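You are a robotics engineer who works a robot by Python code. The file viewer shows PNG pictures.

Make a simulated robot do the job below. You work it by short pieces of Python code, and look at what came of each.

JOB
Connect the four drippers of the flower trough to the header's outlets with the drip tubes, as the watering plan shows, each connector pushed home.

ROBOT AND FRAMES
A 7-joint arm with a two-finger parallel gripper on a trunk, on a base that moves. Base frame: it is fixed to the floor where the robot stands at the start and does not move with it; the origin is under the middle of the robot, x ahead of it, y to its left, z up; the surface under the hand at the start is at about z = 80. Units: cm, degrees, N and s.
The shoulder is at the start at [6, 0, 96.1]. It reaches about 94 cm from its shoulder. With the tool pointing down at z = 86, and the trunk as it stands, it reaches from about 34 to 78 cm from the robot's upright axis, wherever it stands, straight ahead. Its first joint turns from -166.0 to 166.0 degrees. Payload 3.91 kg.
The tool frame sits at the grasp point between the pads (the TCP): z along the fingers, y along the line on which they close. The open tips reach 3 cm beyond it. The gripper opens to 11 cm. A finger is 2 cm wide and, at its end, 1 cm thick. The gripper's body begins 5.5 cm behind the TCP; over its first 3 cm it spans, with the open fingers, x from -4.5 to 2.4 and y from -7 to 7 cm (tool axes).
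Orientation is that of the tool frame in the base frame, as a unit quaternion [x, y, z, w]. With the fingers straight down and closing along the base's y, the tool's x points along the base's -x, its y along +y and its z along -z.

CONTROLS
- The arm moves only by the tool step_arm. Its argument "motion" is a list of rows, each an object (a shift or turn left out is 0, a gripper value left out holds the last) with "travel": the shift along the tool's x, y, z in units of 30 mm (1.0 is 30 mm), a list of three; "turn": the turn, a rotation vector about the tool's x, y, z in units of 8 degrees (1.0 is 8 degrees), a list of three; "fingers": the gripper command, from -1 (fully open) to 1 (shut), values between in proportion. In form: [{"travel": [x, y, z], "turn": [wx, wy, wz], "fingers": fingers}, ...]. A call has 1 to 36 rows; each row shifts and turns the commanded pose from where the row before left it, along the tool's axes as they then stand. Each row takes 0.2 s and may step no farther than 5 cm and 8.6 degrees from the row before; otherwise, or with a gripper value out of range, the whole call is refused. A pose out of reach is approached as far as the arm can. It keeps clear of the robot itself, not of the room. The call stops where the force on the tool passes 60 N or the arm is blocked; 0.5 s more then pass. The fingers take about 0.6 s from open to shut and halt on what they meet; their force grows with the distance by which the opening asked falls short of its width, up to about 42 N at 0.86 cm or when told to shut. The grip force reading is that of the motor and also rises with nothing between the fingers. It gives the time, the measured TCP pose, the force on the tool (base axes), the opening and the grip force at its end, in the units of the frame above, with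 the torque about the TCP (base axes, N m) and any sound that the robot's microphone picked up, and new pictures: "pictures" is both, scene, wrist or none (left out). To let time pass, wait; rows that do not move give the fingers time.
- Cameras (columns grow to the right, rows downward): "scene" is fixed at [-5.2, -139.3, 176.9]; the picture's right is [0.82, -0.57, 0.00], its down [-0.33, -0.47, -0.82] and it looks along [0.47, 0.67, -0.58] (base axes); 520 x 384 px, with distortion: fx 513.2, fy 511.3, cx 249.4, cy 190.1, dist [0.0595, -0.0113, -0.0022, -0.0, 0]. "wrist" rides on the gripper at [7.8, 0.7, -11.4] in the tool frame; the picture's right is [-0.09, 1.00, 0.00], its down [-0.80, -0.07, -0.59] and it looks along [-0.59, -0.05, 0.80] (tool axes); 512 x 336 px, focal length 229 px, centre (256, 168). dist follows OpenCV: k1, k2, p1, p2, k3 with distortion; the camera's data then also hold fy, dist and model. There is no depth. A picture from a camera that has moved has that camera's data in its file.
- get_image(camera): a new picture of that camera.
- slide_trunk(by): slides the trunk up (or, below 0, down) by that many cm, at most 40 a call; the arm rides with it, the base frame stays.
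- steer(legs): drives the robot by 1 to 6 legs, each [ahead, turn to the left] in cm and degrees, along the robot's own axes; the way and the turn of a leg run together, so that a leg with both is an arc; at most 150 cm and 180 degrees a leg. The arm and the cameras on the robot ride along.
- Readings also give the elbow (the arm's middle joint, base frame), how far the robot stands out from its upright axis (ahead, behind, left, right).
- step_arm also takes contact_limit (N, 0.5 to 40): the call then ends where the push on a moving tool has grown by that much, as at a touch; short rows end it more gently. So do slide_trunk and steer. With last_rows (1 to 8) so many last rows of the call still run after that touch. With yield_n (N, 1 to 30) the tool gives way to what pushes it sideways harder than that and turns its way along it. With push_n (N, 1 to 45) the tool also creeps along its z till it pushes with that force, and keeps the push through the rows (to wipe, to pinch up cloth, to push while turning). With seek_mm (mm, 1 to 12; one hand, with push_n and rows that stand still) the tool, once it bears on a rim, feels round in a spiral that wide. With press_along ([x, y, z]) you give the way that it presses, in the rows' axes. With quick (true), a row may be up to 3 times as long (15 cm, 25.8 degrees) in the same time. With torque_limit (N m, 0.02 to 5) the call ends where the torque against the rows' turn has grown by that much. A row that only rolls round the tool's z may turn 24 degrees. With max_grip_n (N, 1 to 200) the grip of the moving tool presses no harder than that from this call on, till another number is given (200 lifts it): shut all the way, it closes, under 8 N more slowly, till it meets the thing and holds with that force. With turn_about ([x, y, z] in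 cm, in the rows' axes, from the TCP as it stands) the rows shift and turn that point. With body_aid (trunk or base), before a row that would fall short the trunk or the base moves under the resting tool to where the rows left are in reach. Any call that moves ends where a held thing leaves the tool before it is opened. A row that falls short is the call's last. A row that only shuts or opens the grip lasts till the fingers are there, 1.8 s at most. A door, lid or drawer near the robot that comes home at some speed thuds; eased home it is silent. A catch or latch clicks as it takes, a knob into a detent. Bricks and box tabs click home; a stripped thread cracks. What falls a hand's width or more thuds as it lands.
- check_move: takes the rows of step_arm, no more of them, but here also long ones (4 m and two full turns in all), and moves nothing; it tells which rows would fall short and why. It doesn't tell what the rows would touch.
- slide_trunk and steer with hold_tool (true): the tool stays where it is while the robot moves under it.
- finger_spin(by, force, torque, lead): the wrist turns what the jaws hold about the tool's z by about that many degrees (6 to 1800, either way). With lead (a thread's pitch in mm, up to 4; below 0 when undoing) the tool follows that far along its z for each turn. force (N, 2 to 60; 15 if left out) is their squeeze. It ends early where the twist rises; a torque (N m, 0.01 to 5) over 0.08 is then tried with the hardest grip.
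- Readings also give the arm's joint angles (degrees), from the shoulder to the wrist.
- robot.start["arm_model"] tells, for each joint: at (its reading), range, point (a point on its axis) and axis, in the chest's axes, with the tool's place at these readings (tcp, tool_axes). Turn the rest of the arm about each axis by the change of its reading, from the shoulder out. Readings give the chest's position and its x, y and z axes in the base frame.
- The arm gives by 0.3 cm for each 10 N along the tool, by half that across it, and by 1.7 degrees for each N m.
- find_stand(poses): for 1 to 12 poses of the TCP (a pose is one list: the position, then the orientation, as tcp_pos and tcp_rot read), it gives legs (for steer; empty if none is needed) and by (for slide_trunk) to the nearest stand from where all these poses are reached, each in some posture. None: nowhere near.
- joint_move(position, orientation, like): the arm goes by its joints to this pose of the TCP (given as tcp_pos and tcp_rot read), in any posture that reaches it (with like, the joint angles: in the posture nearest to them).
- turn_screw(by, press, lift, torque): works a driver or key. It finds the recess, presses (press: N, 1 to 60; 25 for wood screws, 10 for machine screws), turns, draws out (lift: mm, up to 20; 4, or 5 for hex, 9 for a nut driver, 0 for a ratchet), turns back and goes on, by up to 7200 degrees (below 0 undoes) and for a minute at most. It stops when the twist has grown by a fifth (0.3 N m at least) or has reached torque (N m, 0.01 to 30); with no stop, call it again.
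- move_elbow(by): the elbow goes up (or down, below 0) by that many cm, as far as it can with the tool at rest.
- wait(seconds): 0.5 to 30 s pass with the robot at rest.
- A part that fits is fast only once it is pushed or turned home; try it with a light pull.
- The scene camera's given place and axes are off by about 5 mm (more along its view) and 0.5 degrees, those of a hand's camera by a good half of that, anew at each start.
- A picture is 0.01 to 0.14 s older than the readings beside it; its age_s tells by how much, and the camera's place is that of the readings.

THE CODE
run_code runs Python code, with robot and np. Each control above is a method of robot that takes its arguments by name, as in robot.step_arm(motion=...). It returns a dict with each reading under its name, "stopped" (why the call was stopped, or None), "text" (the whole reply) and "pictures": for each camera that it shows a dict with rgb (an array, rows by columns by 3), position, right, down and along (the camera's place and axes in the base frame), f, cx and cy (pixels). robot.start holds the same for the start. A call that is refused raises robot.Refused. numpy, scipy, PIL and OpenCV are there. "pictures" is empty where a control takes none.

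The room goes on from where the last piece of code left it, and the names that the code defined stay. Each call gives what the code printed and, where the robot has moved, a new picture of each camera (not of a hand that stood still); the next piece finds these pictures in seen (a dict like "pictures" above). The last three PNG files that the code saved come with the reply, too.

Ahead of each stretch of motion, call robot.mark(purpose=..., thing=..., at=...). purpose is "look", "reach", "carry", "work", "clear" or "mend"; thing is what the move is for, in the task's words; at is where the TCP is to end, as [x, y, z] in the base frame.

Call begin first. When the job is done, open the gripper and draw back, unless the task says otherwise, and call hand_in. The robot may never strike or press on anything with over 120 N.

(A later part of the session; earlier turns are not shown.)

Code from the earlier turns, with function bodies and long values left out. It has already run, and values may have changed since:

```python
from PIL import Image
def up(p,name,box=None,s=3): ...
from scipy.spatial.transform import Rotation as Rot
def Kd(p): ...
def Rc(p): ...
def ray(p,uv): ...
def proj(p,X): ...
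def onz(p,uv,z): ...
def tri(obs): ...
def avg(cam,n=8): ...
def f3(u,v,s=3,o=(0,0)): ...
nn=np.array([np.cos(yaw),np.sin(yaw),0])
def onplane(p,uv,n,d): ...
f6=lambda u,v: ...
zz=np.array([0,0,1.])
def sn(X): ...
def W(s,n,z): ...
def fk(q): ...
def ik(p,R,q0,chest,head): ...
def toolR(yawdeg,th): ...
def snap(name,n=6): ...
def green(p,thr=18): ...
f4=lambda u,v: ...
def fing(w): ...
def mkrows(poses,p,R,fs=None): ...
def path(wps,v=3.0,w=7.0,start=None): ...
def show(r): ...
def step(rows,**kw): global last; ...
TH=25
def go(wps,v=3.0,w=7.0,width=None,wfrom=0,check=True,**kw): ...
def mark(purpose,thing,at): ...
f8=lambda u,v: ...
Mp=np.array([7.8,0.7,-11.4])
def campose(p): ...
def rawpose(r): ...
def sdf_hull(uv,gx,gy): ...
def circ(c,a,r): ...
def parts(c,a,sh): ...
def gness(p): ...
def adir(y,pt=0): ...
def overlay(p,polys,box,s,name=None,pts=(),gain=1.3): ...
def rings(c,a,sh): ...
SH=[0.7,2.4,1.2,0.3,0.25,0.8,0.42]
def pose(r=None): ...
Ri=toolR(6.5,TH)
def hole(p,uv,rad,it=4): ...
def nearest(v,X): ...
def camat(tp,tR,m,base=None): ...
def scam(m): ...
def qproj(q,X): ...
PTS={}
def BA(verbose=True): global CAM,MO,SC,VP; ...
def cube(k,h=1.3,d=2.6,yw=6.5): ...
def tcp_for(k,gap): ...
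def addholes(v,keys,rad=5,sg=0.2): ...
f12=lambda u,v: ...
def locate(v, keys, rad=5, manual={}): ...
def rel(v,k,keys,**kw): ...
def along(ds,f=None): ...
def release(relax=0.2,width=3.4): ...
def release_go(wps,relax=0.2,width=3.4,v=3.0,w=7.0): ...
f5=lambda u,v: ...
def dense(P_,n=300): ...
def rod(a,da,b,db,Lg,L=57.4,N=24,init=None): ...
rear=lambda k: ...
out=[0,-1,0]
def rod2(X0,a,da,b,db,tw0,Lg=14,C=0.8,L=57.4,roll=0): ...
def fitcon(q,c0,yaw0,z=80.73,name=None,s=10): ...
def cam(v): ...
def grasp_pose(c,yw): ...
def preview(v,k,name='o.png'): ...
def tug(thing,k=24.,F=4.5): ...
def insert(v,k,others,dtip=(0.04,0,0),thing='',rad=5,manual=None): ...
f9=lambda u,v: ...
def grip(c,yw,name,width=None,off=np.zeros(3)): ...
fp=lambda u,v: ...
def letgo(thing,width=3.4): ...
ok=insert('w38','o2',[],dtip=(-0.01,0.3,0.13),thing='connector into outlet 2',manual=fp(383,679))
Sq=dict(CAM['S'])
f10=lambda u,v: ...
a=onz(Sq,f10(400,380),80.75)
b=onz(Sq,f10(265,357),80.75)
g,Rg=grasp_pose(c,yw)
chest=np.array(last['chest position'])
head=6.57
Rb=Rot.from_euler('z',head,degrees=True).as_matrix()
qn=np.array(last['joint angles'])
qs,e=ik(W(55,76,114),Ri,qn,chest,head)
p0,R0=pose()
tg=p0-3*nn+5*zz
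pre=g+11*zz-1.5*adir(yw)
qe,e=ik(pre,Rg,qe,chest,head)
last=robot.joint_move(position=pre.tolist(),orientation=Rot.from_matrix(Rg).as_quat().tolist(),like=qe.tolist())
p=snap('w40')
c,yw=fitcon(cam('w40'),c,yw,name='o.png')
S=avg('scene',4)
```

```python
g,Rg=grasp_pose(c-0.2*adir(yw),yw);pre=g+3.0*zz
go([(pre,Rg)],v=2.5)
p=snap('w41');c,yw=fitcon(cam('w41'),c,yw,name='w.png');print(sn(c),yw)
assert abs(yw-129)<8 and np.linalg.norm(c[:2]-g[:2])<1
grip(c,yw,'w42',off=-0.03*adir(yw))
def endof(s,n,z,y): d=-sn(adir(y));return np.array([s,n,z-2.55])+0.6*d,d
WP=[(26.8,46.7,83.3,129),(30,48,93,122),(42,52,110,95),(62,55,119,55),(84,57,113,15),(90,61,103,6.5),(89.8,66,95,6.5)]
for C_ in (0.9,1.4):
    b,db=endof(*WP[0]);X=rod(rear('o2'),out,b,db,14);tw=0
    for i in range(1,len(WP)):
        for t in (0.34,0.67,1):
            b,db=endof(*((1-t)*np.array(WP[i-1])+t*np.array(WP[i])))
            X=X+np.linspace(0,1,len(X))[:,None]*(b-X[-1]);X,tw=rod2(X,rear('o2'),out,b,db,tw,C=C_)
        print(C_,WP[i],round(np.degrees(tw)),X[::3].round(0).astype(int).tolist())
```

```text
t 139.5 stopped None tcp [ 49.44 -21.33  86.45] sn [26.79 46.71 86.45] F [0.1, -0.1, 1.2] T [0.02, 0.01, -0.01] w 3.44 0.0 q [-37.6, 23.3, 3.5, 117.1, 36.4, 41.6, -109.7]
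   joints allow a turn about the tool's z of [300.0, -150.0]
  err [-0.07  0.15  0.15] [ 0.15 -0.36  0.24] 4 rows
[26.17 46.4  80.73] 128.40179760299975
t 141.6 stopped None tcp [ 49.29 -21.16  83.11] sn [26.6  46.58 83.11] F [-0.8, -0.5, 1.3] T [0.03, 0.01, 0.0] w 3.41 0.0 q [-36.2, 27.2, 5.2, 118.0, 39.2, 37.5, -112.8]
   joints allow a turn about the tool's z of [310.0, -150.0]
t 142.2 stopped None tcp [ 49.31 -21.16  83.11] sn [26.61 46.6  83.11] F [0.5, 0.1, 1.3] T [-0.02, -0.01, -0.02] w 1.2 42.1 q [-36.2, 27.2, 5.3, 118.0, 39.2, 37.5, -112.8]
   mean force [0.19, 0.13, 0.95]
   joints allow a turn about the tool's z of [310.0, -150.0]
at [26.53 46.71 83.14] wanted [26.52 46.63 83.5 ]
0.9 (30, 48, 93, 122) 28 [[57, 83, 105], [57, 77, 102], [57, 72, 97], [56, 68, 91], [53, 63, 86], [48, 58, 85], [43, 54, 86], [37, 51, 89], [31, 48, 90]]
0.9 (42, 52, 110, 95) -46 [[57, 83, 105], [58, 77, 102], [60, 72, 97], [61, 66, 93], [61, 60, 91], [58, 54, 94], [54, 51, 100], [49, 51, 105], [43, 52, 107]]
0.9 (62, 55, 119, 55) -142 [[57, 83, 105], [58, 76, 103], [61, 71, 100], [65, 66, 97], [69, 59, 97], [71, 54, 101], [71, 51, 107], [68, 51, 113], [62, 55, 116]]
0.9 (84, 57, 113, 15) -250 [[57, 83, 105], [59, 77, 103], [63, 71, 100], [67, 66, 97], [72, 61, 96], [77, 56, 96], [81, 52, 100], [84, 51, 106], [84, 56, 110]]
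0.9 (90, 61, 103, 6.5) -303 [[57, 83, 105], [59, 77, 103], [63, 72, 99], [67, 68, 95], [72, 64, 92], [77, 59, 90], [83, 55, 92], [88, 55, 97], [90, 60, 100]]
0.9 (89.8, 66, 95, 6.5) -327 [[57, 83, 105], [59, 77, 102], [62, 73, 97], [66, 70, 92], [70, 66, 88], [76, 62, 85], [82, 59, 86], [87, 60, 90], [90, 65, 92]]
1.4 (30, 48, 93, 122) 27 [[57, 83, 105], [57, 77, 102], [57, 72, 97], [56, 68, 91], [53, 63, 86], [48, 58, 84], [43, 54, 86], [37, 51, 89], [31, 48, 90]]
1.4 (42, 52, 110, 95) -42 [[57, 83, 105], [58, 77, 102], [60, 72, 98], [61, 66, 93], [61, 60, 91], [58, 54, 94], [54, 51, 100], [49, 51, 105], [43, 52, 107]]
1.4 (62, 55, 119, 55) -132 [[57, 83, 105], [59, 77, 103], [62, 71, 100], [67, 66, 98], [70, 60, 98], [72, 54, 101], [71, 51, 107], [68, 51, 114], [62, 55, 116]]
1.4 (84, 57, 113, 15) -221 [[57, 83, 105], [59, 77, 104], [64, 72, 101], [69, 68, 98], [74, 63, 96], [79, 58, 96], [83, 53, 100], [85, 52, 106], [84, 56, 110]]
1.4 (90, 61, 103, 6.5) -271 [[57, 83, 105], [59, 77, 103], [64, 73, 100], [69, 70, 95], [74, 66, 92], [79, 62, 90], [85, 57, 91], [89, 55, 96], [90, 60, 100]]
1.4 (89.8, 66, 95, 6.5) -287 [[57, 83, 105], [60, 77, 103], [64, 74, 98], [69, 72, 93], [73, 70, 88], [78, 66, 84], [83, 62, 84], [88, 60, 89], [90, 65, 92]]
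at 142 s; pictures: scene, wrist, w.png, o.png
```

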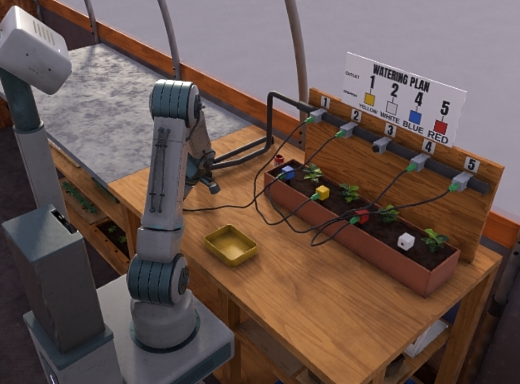

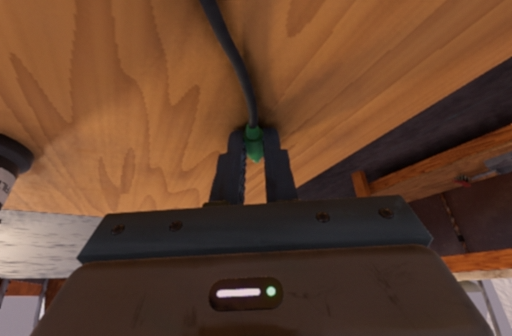

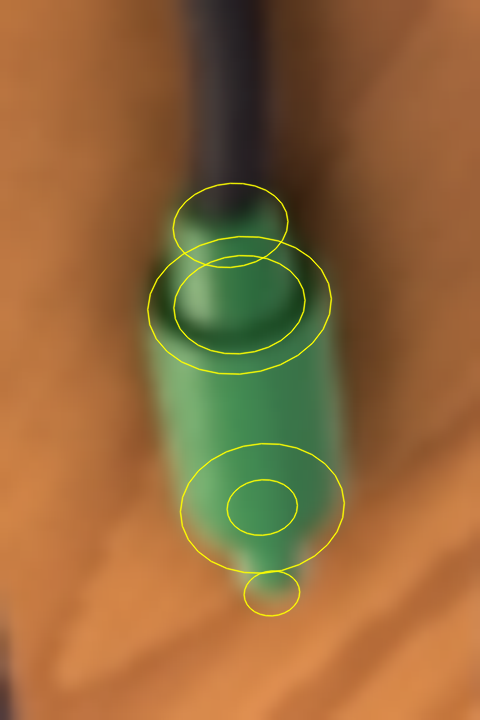

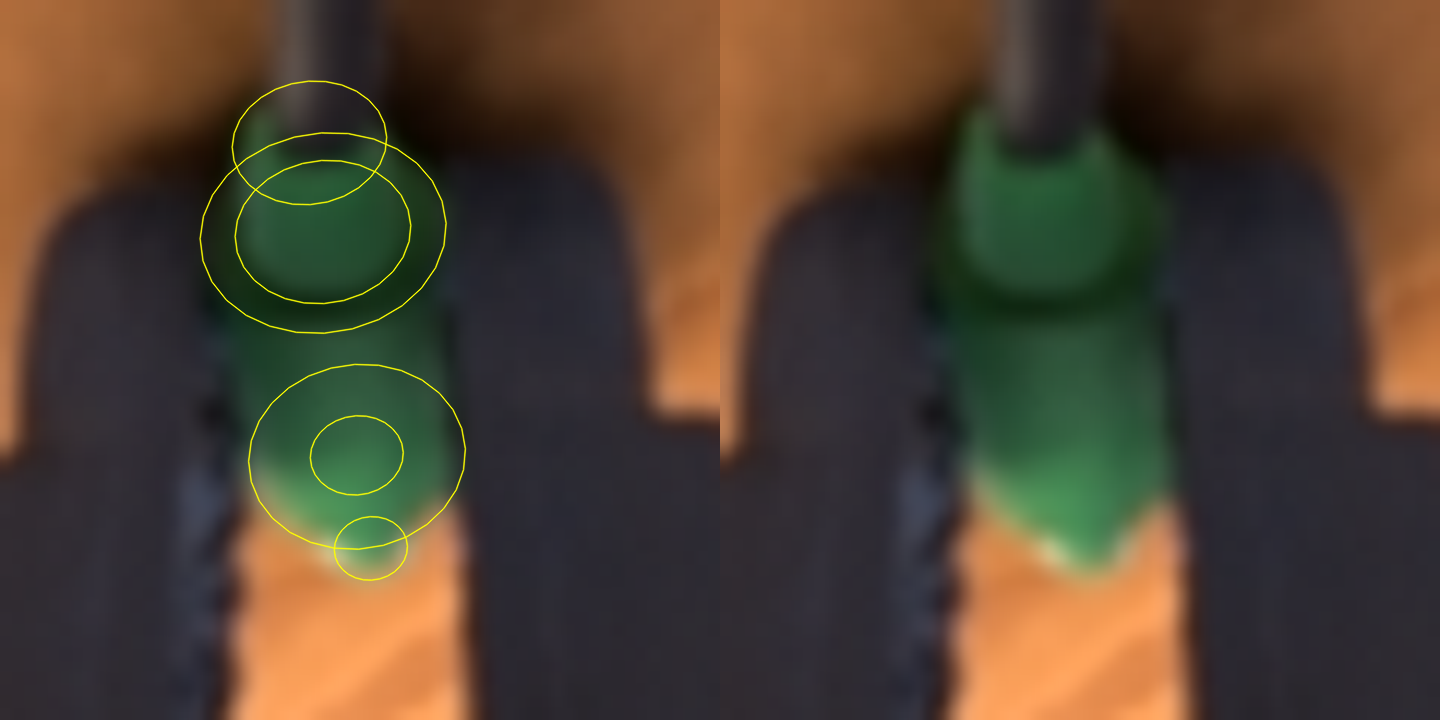

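```python
tg=tcp_for('white',1.7)
mark('carry','connector to the white dripper',tg)
go([(W(29,48.5,92),toolR(123,TH)),(W(41,55,108),toolR(95,TH)),(W(62,61,117),toolR(55,TH)),(W(84,59,112),toolR(15,TH)),(W(89.8,62,102),Ri)],v=3)
p=snap('w43');up(p,'w.png',s=2)
S=avg('scene',4);up(S,'s.png',box=(200,90,500,310),s=5)
```

```text
t 148.6 stopped None tcp [ 71.73 -82.08 102.12] sn [ 89.67  61.98 102.12] F [-0.1, 0.4, -0.4] T [0.02, 0.0, 0.01] w 1.2 42.3 q [4.2, 14.5, -39.4, 103.9, 33.6, 50.0, -59.9]
   joints allow a turn about the tool's z of [250.0, -120.0]
  err [0.02 0.1  0.22] [-0.14  0.14  0.07] 30 rows
at 149 s; pictures: scene, wrist, w.png, s.png
```

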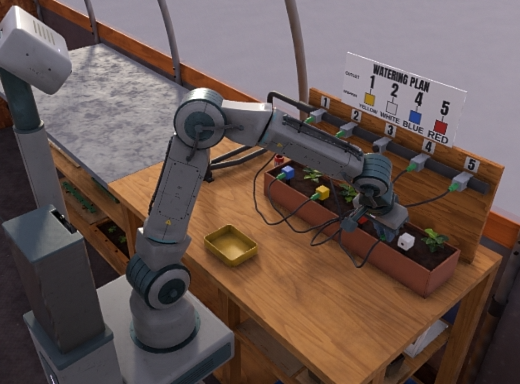

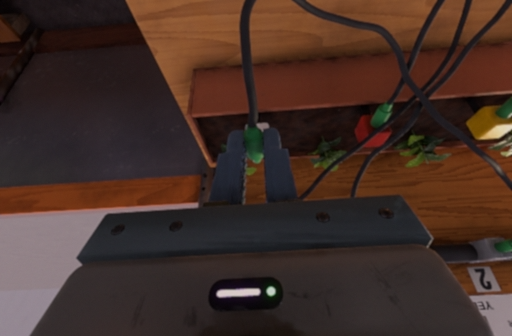

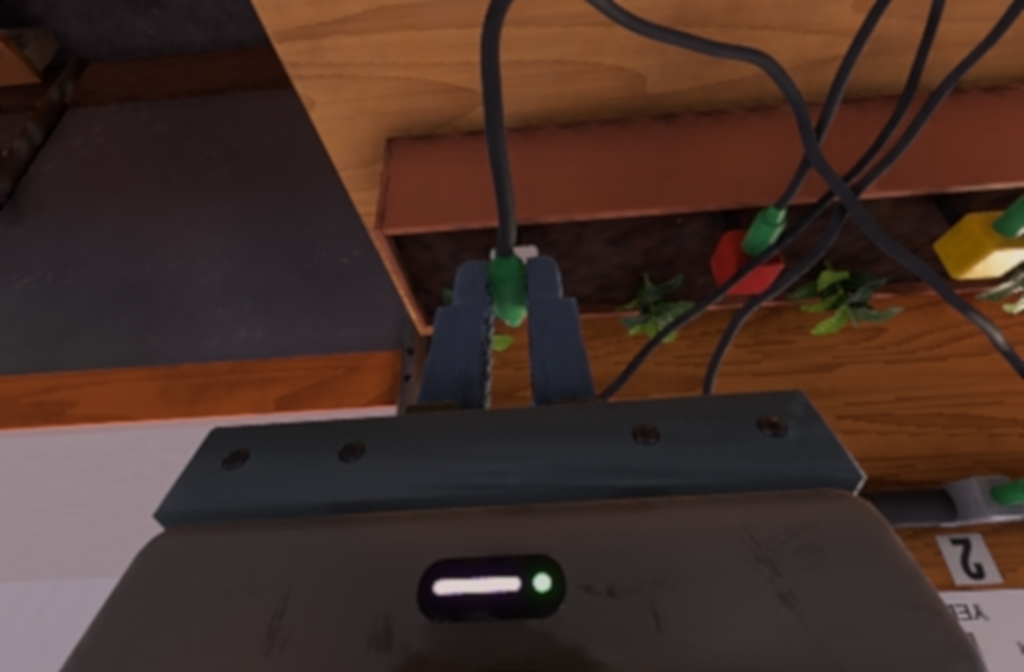

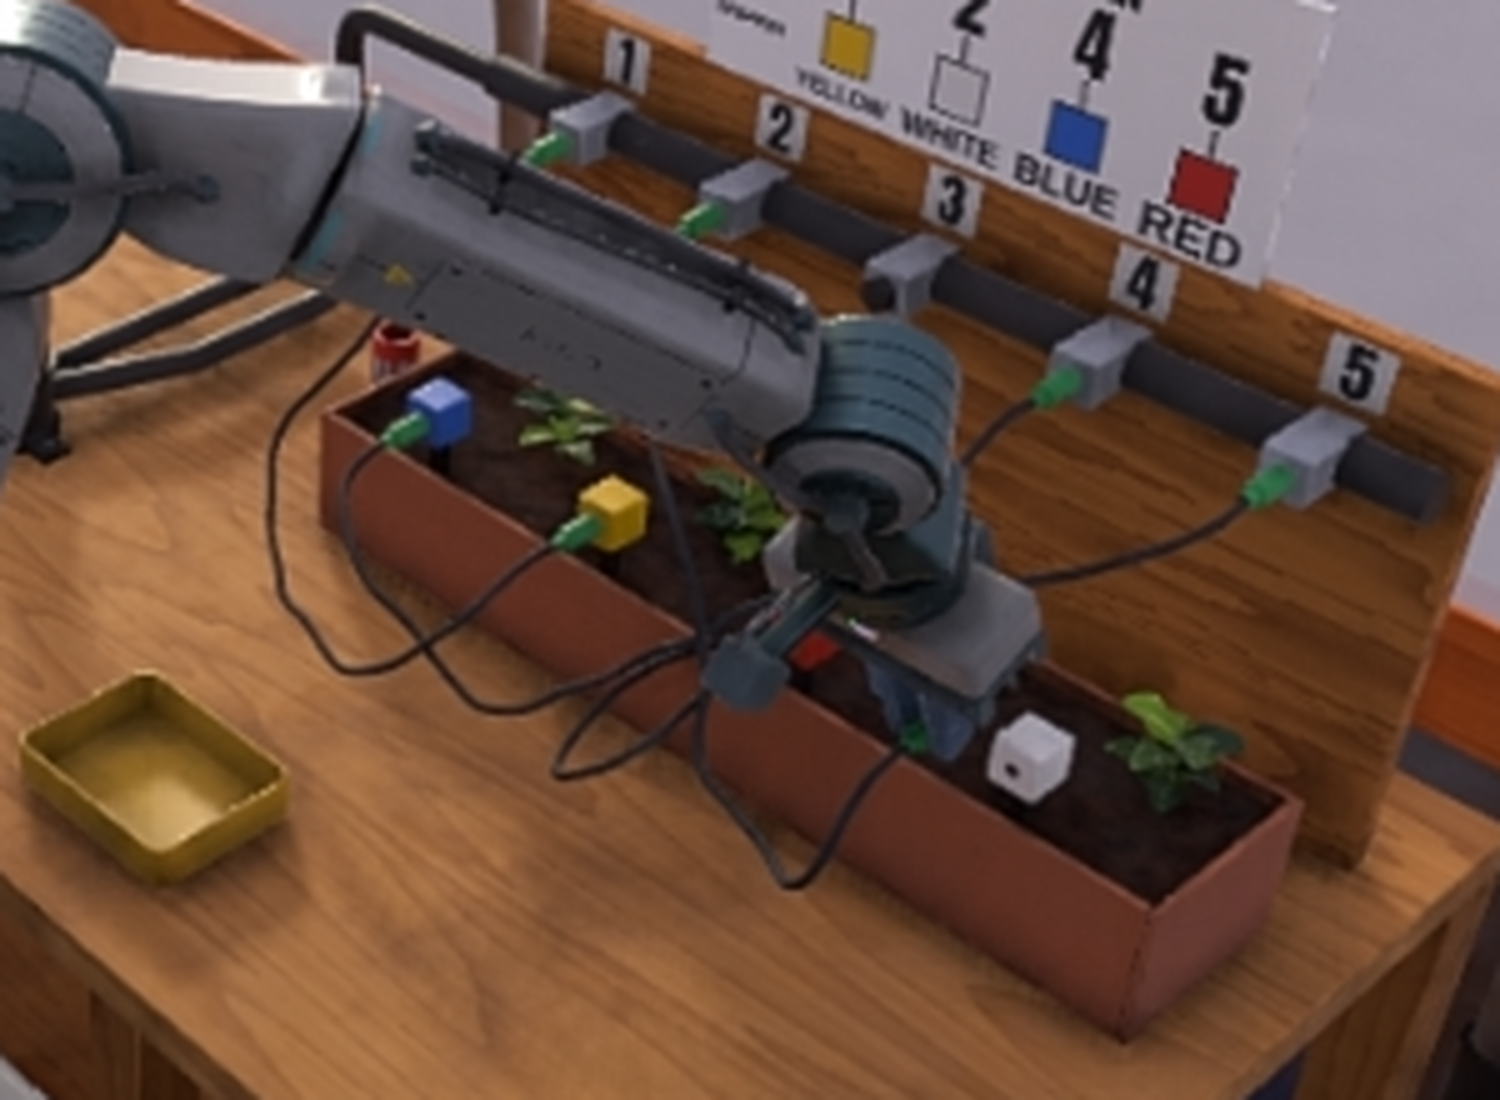

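```python
go([(tg,Ri)],v=2)
p=snap('w44');preview('w44','white')
```

```text
t 150.7 stopped None tcp [ 75.85 -82.05  94.84] sn [90.11 66.07 94.84] F [1.0, 0.3, -0.3] T [0.01, 0.0, 0.03] w 1.2 41.9 q [8.4, 24.0, -33.8, 103.7, 43.0, 43.2, -66.5]
   joints allow a turn about the tool's z of [250.0, -190.0]
  err [ 0.11 -0.19 -0.09] [-0.25  0.11  0.05] 5 rows
at 151 s; pictures: scene, wrist, o.png
```

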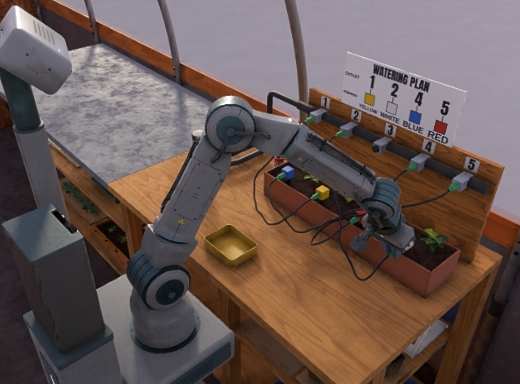

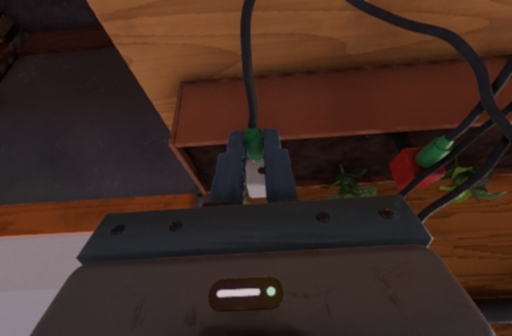

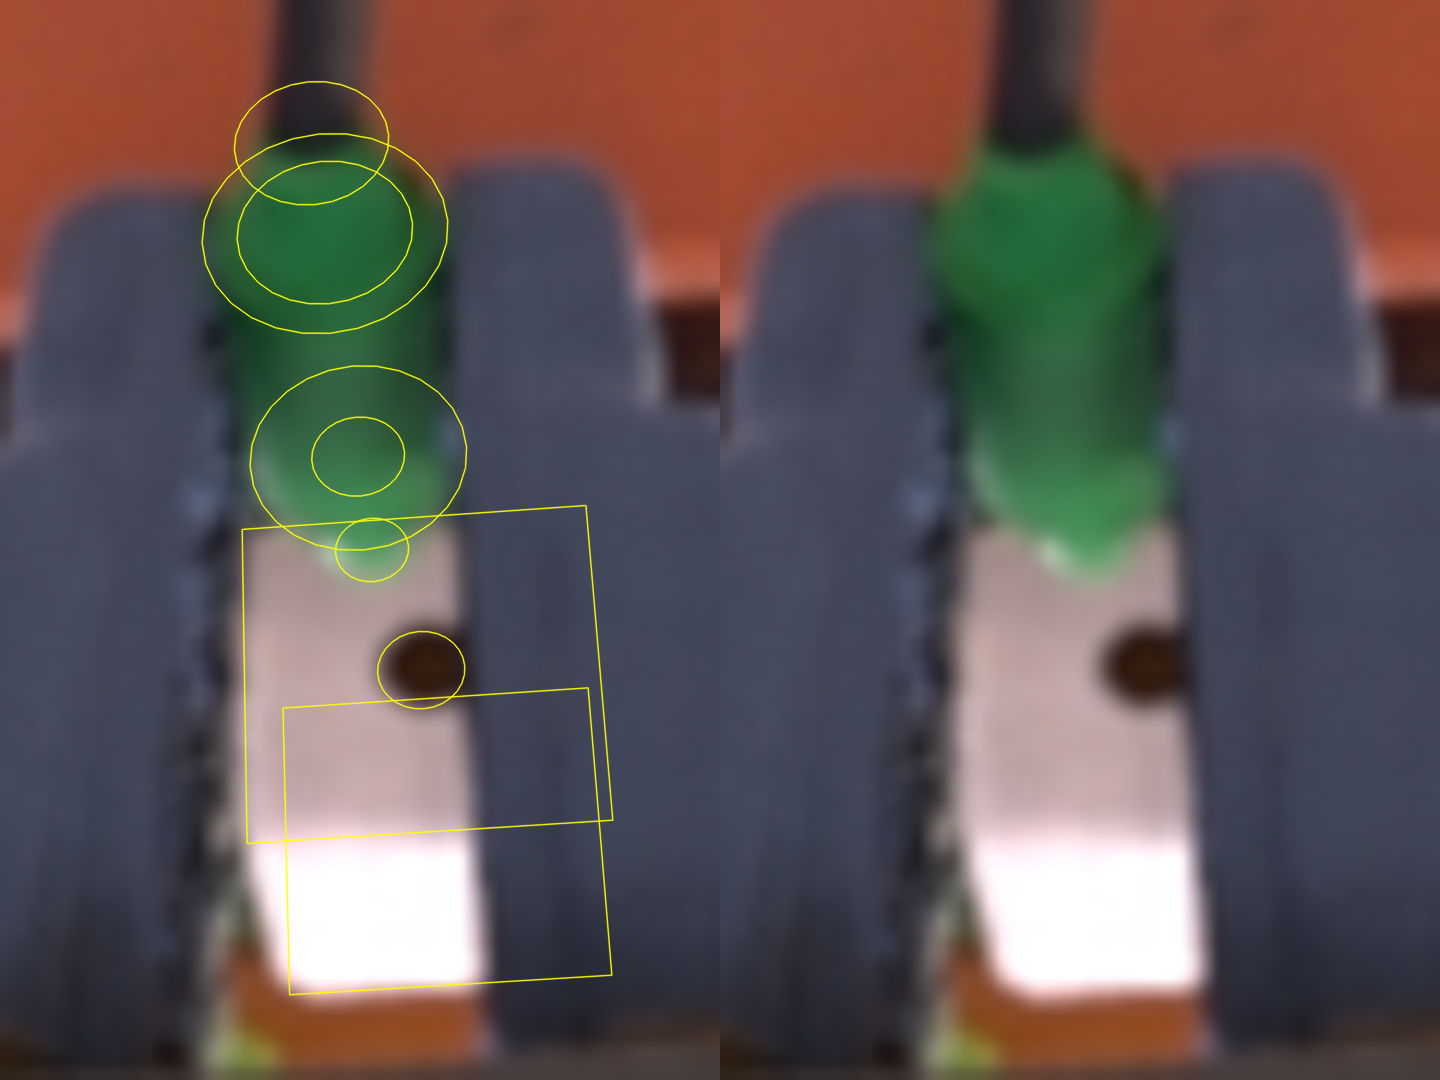

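```python
ok=insert('w44','white',[],dtip=(0.05,-0.08,0.04),thing='connector into the white dripper',manual=fp(426,667));print(ok)
p=snap('w45');preview('w45','white')
if ok=='snap' and (last['stopped'] or -np.array(last['wrist_force'])@nn>9): tug('connector in the white dripper',k=20)
```

```text
hole - tip [-0.29  1.7   0.05]
t 154.3 stopped None tcp [ 78.65 -81.44  94.92] sn [89.82 68.93 94.92] F [-17.3, -0.2, 2.8] T [-0.02, 0.3, -0.03] w 1.2 42.4 q [7.8, 27.5, -33.1, 98.5, 42.7, 44.7, -62.8]
   joints allow a turn about the tool's z of [250.0, -190.0]
   heard snap
depth [ 0.1   1.31 -0.04]
snap
t 155.2 stopped None tcp [ 78.73 -81.38  94.9 ] sn [89.77 69.01 94.9 ] F [9.3, -3.3, 2.0] T [-0.07, -0.28, -0.14] w 1.2 42.2 q [7.0, 26.8, -34.2, 100.2, 44.8, 43.1, -65.1]
   mean force [8.72, -3.39, 1.69]
   joints allow a turn about the tool's z of [250.0, -190.0]
pull 8.3 moved -0.06
at 155 s; pictures: scene, wrist, o.png
```

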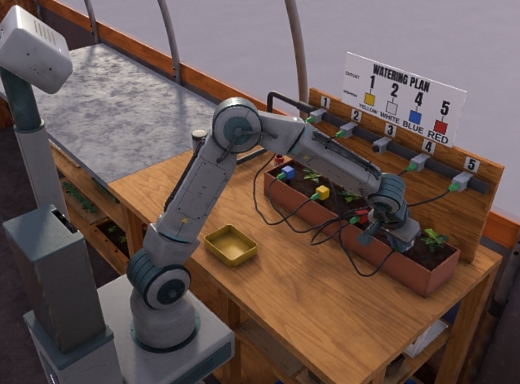

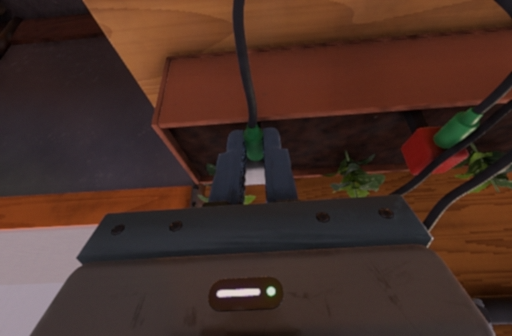

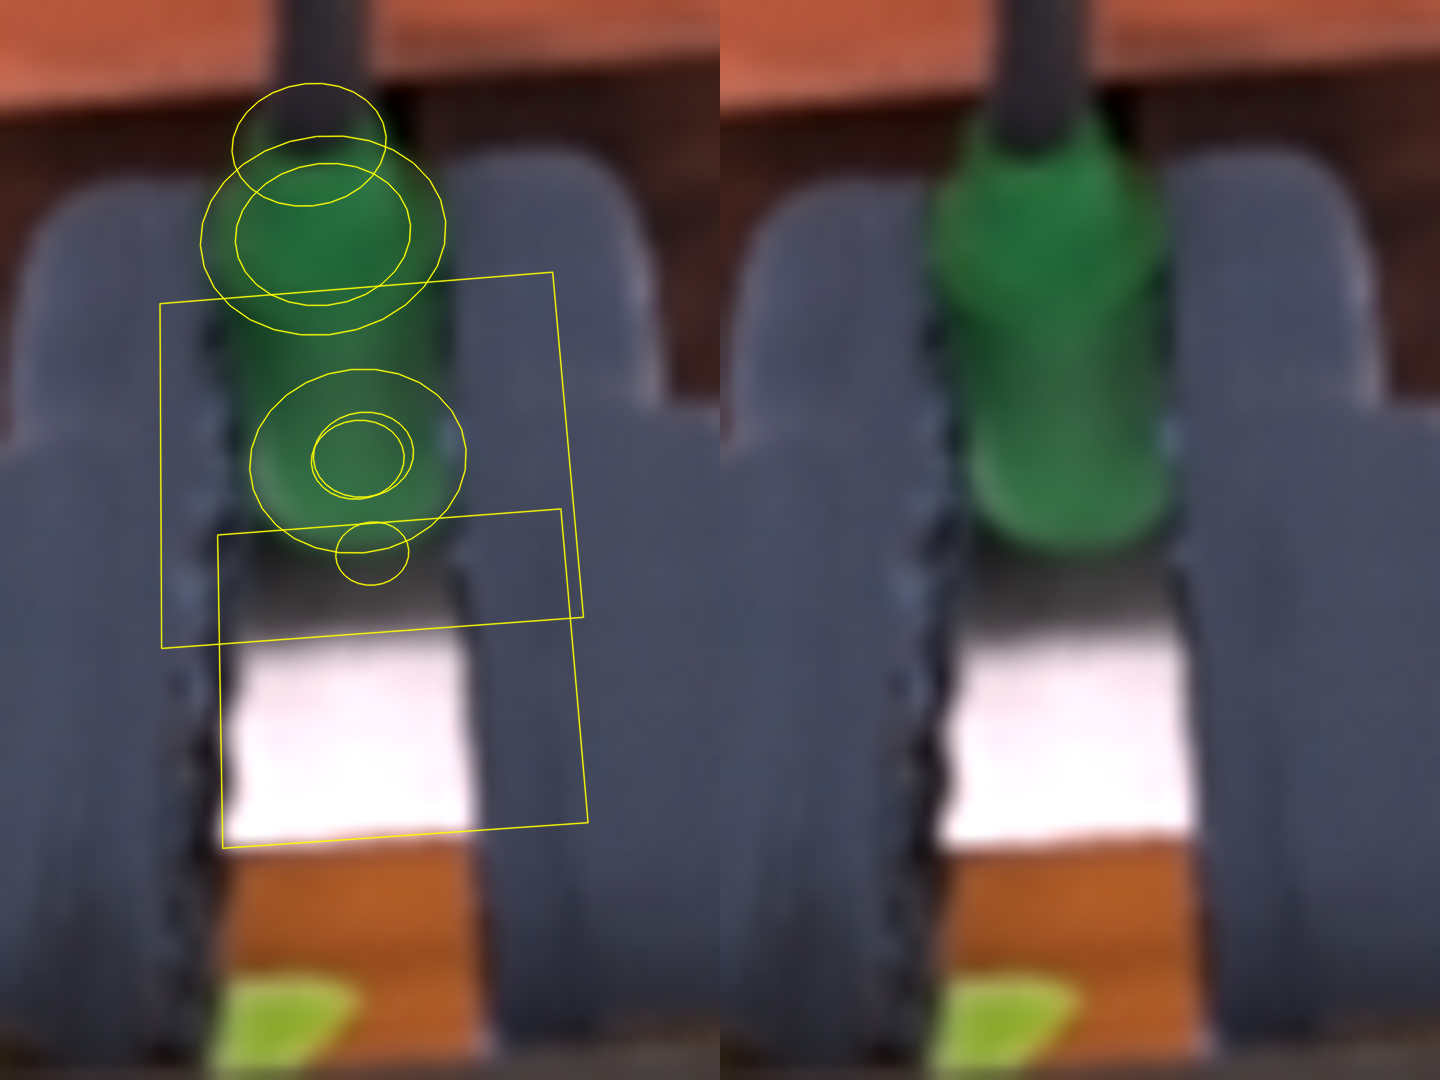

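```python
letgo('connector in the white dripper')
p0,R0=pose();tg=W(70,54,118)
mark('clear','drip tubes',tg)
go([(p0-1.5*nn+3.2*zz,Ri),(W(85,60,108),Ri),(tg,Ri)],v=3,width=11,wfrom=4)
p=snap('w46');up(p,'w.png',s=3)
S=avg('scene',10);Sq=dict(CAM['S']);Sq['rgb']=S['rgb'];up(S,'s.png',box=(190,50,510,310),s=5)
ims=[]
for k in ('o1','o2','o4','o5','yellow','white','blue','red'):
    cc=PTS[k]-2.4*nn;m=proj(Sq,PTS[k]-1.0*nn).astype(int);rg=rings(cc,nn,SH)
    ims.append(overlay(Sq,[rg[0],rg[1],rg[5]],(m[0]-14,m[1]-14,m[0]+14,m[1]+14),14))
Image.fromarray(np.vstack([np.hstack(ims[:4]),np.hstack(ims[4:])])).save('o.png')
```

```text
t 155.8 stopped None tcp [ 78.69 -81.31  94.92] sn [89.7  68.98 94.92] F [0.2, -0.8, 0.3] T [0.0, -0.04, 0.0] w 3.38 0.0 q [6.6, 27.5, -34.6, 99.1, 43.8, 44.4, -63.7]
   joints allow a turn about the tool's z of [250.0, -190.0]
t 158.6 stopped None tcp [ 61.15 -63.7  118.12] sn [ 70.21  53.55 118.12] F [1.1, 0.1, 0.0] T [-0.01, 0.01, -0.01] w 10.99 0.0 q [-8.9, -17.8, -18.0, 107.9, -1.5, 64.1, -9.0]
   joints allow a turn about the tool's z of [200.0, -220.0]
  err [-0.41 -0.22  0.16] [ 0.11 -0.32  0.02] 12 rows
at 159 s; pictures: scene, wrist, w.png, s.png, o.png
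```

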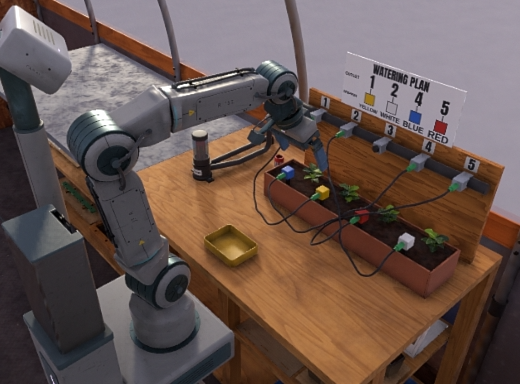

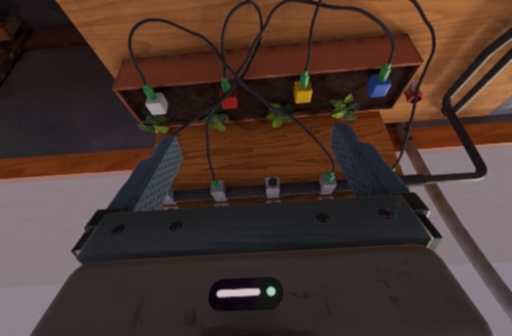

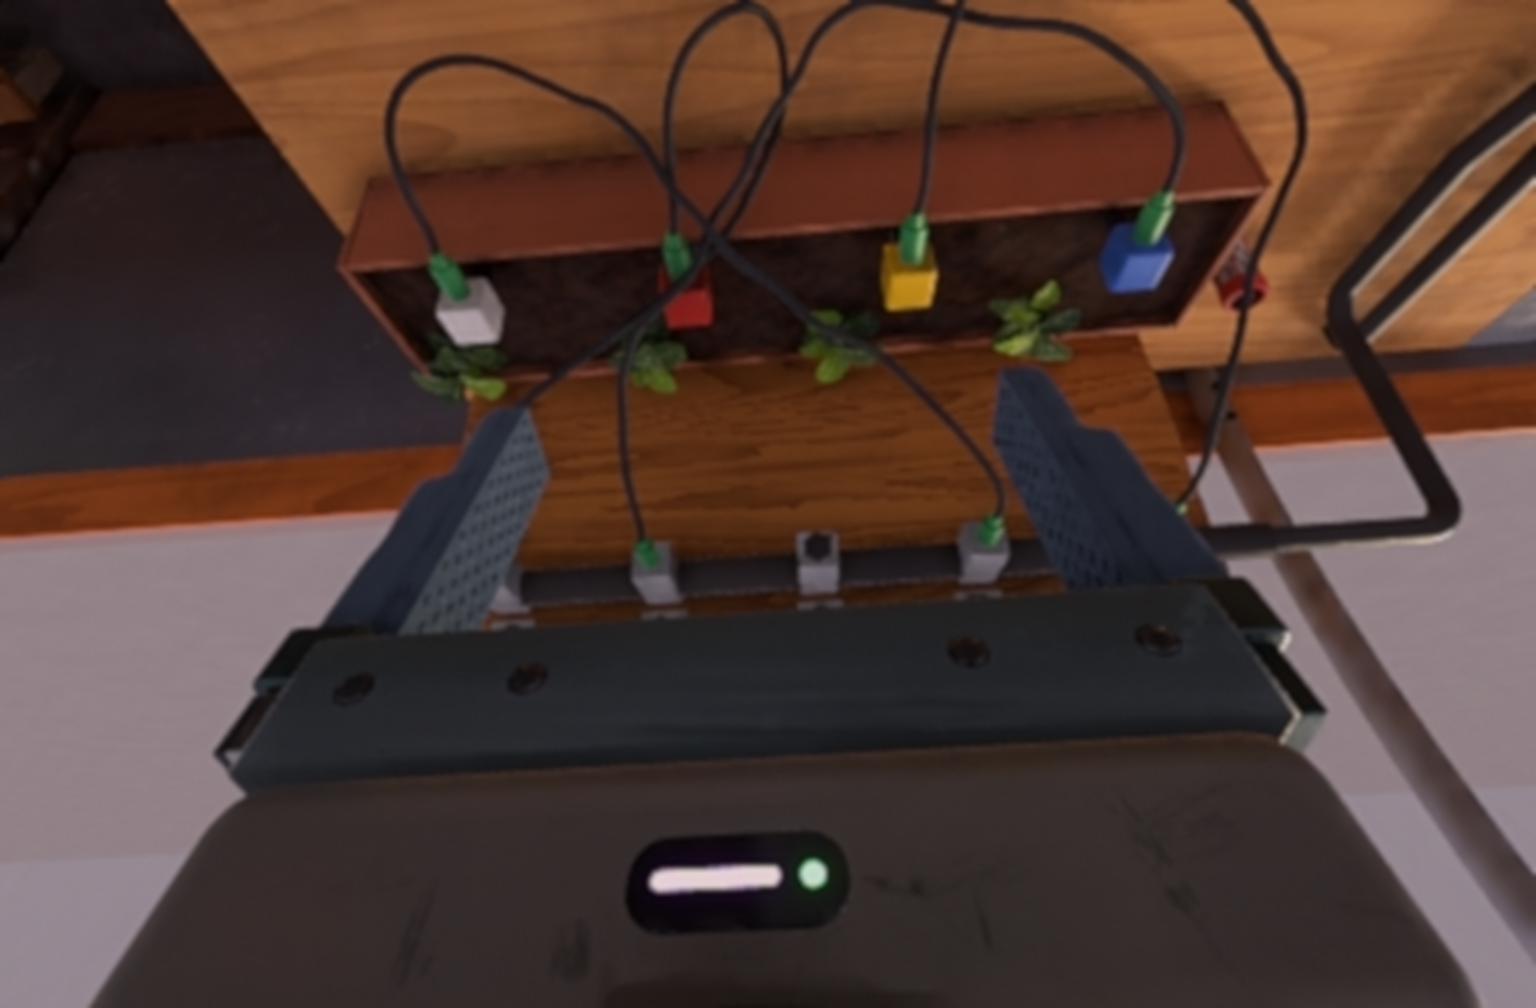

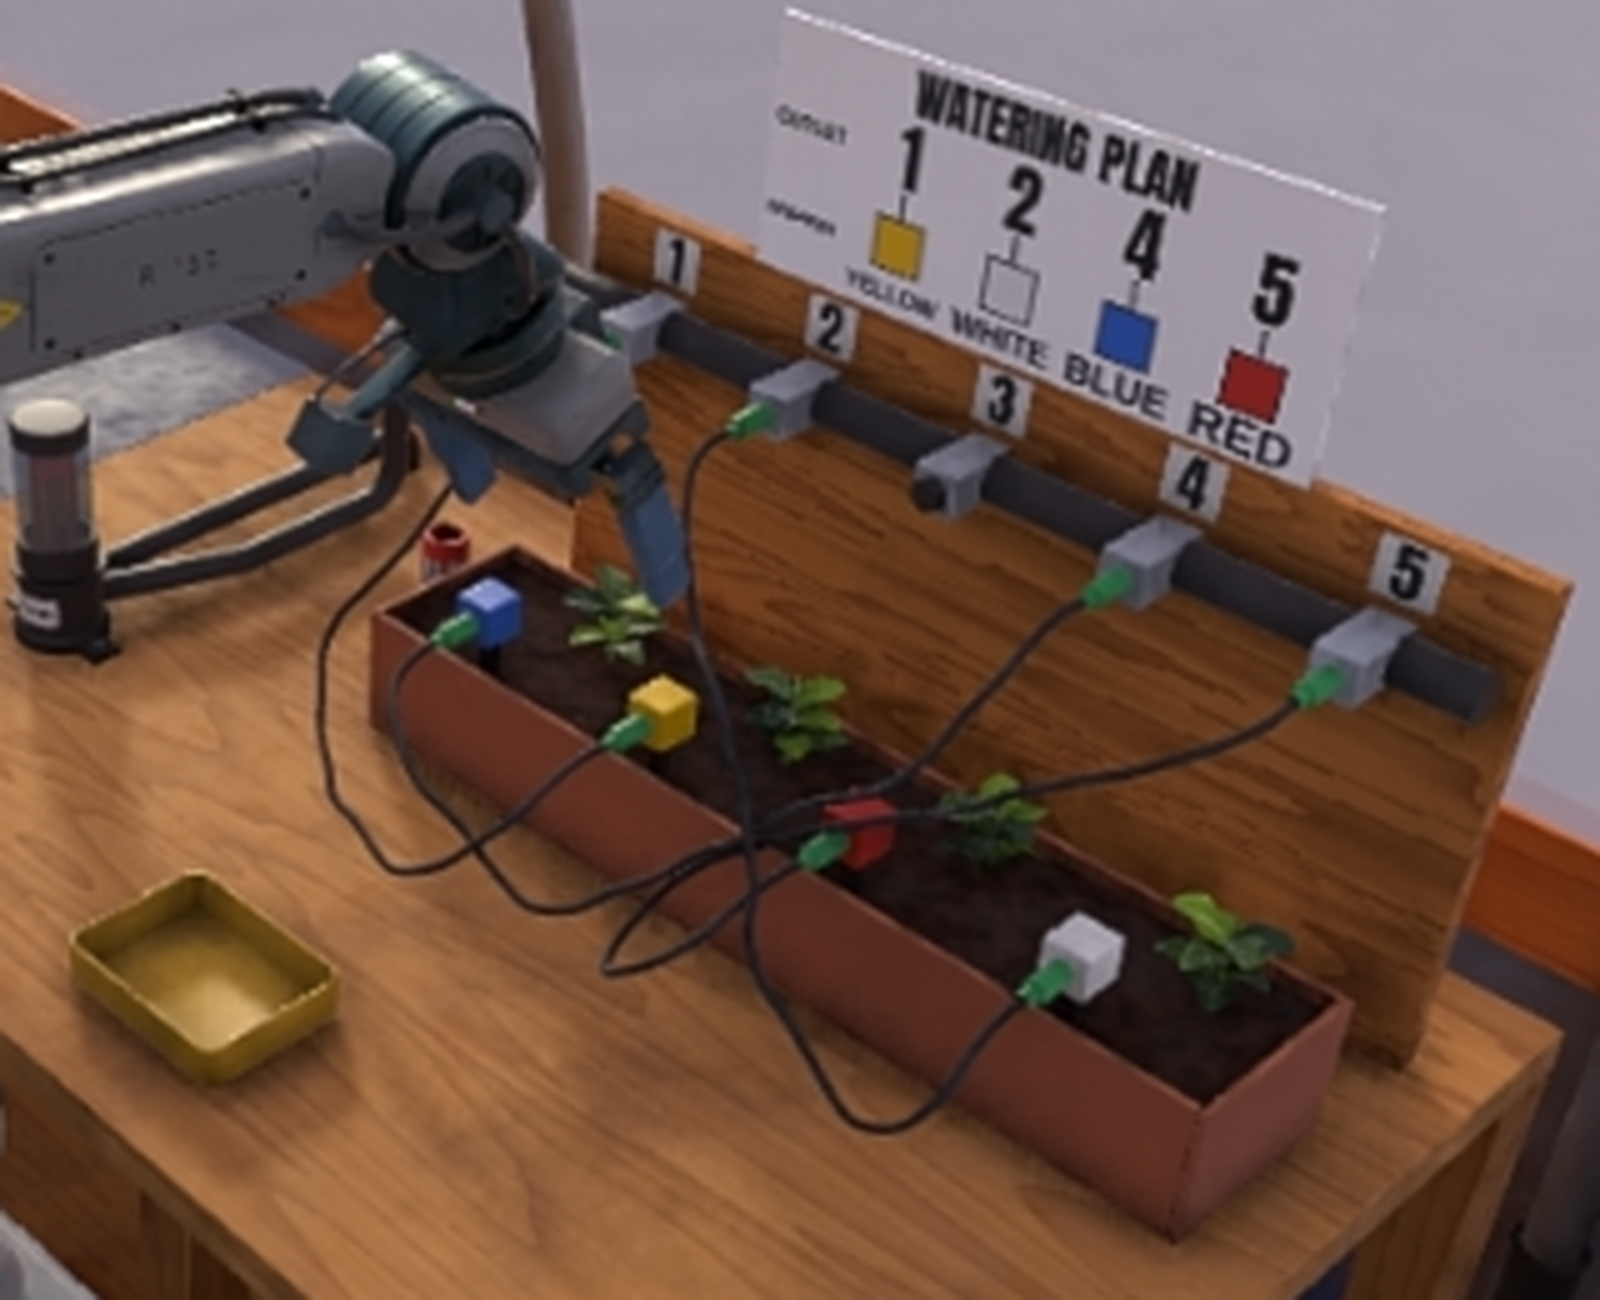

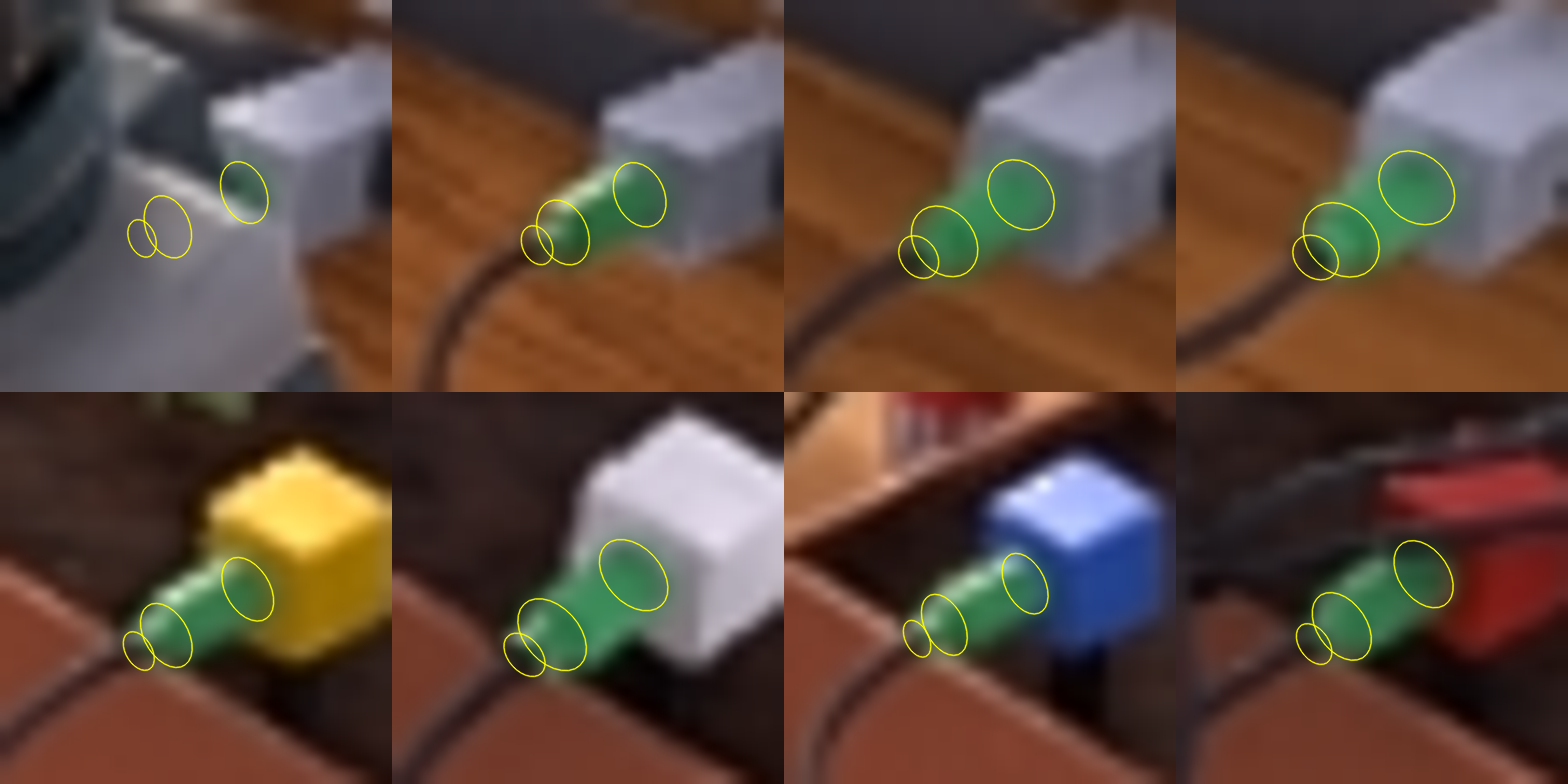

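Request:
hand_in()

```text
Handed in.
```

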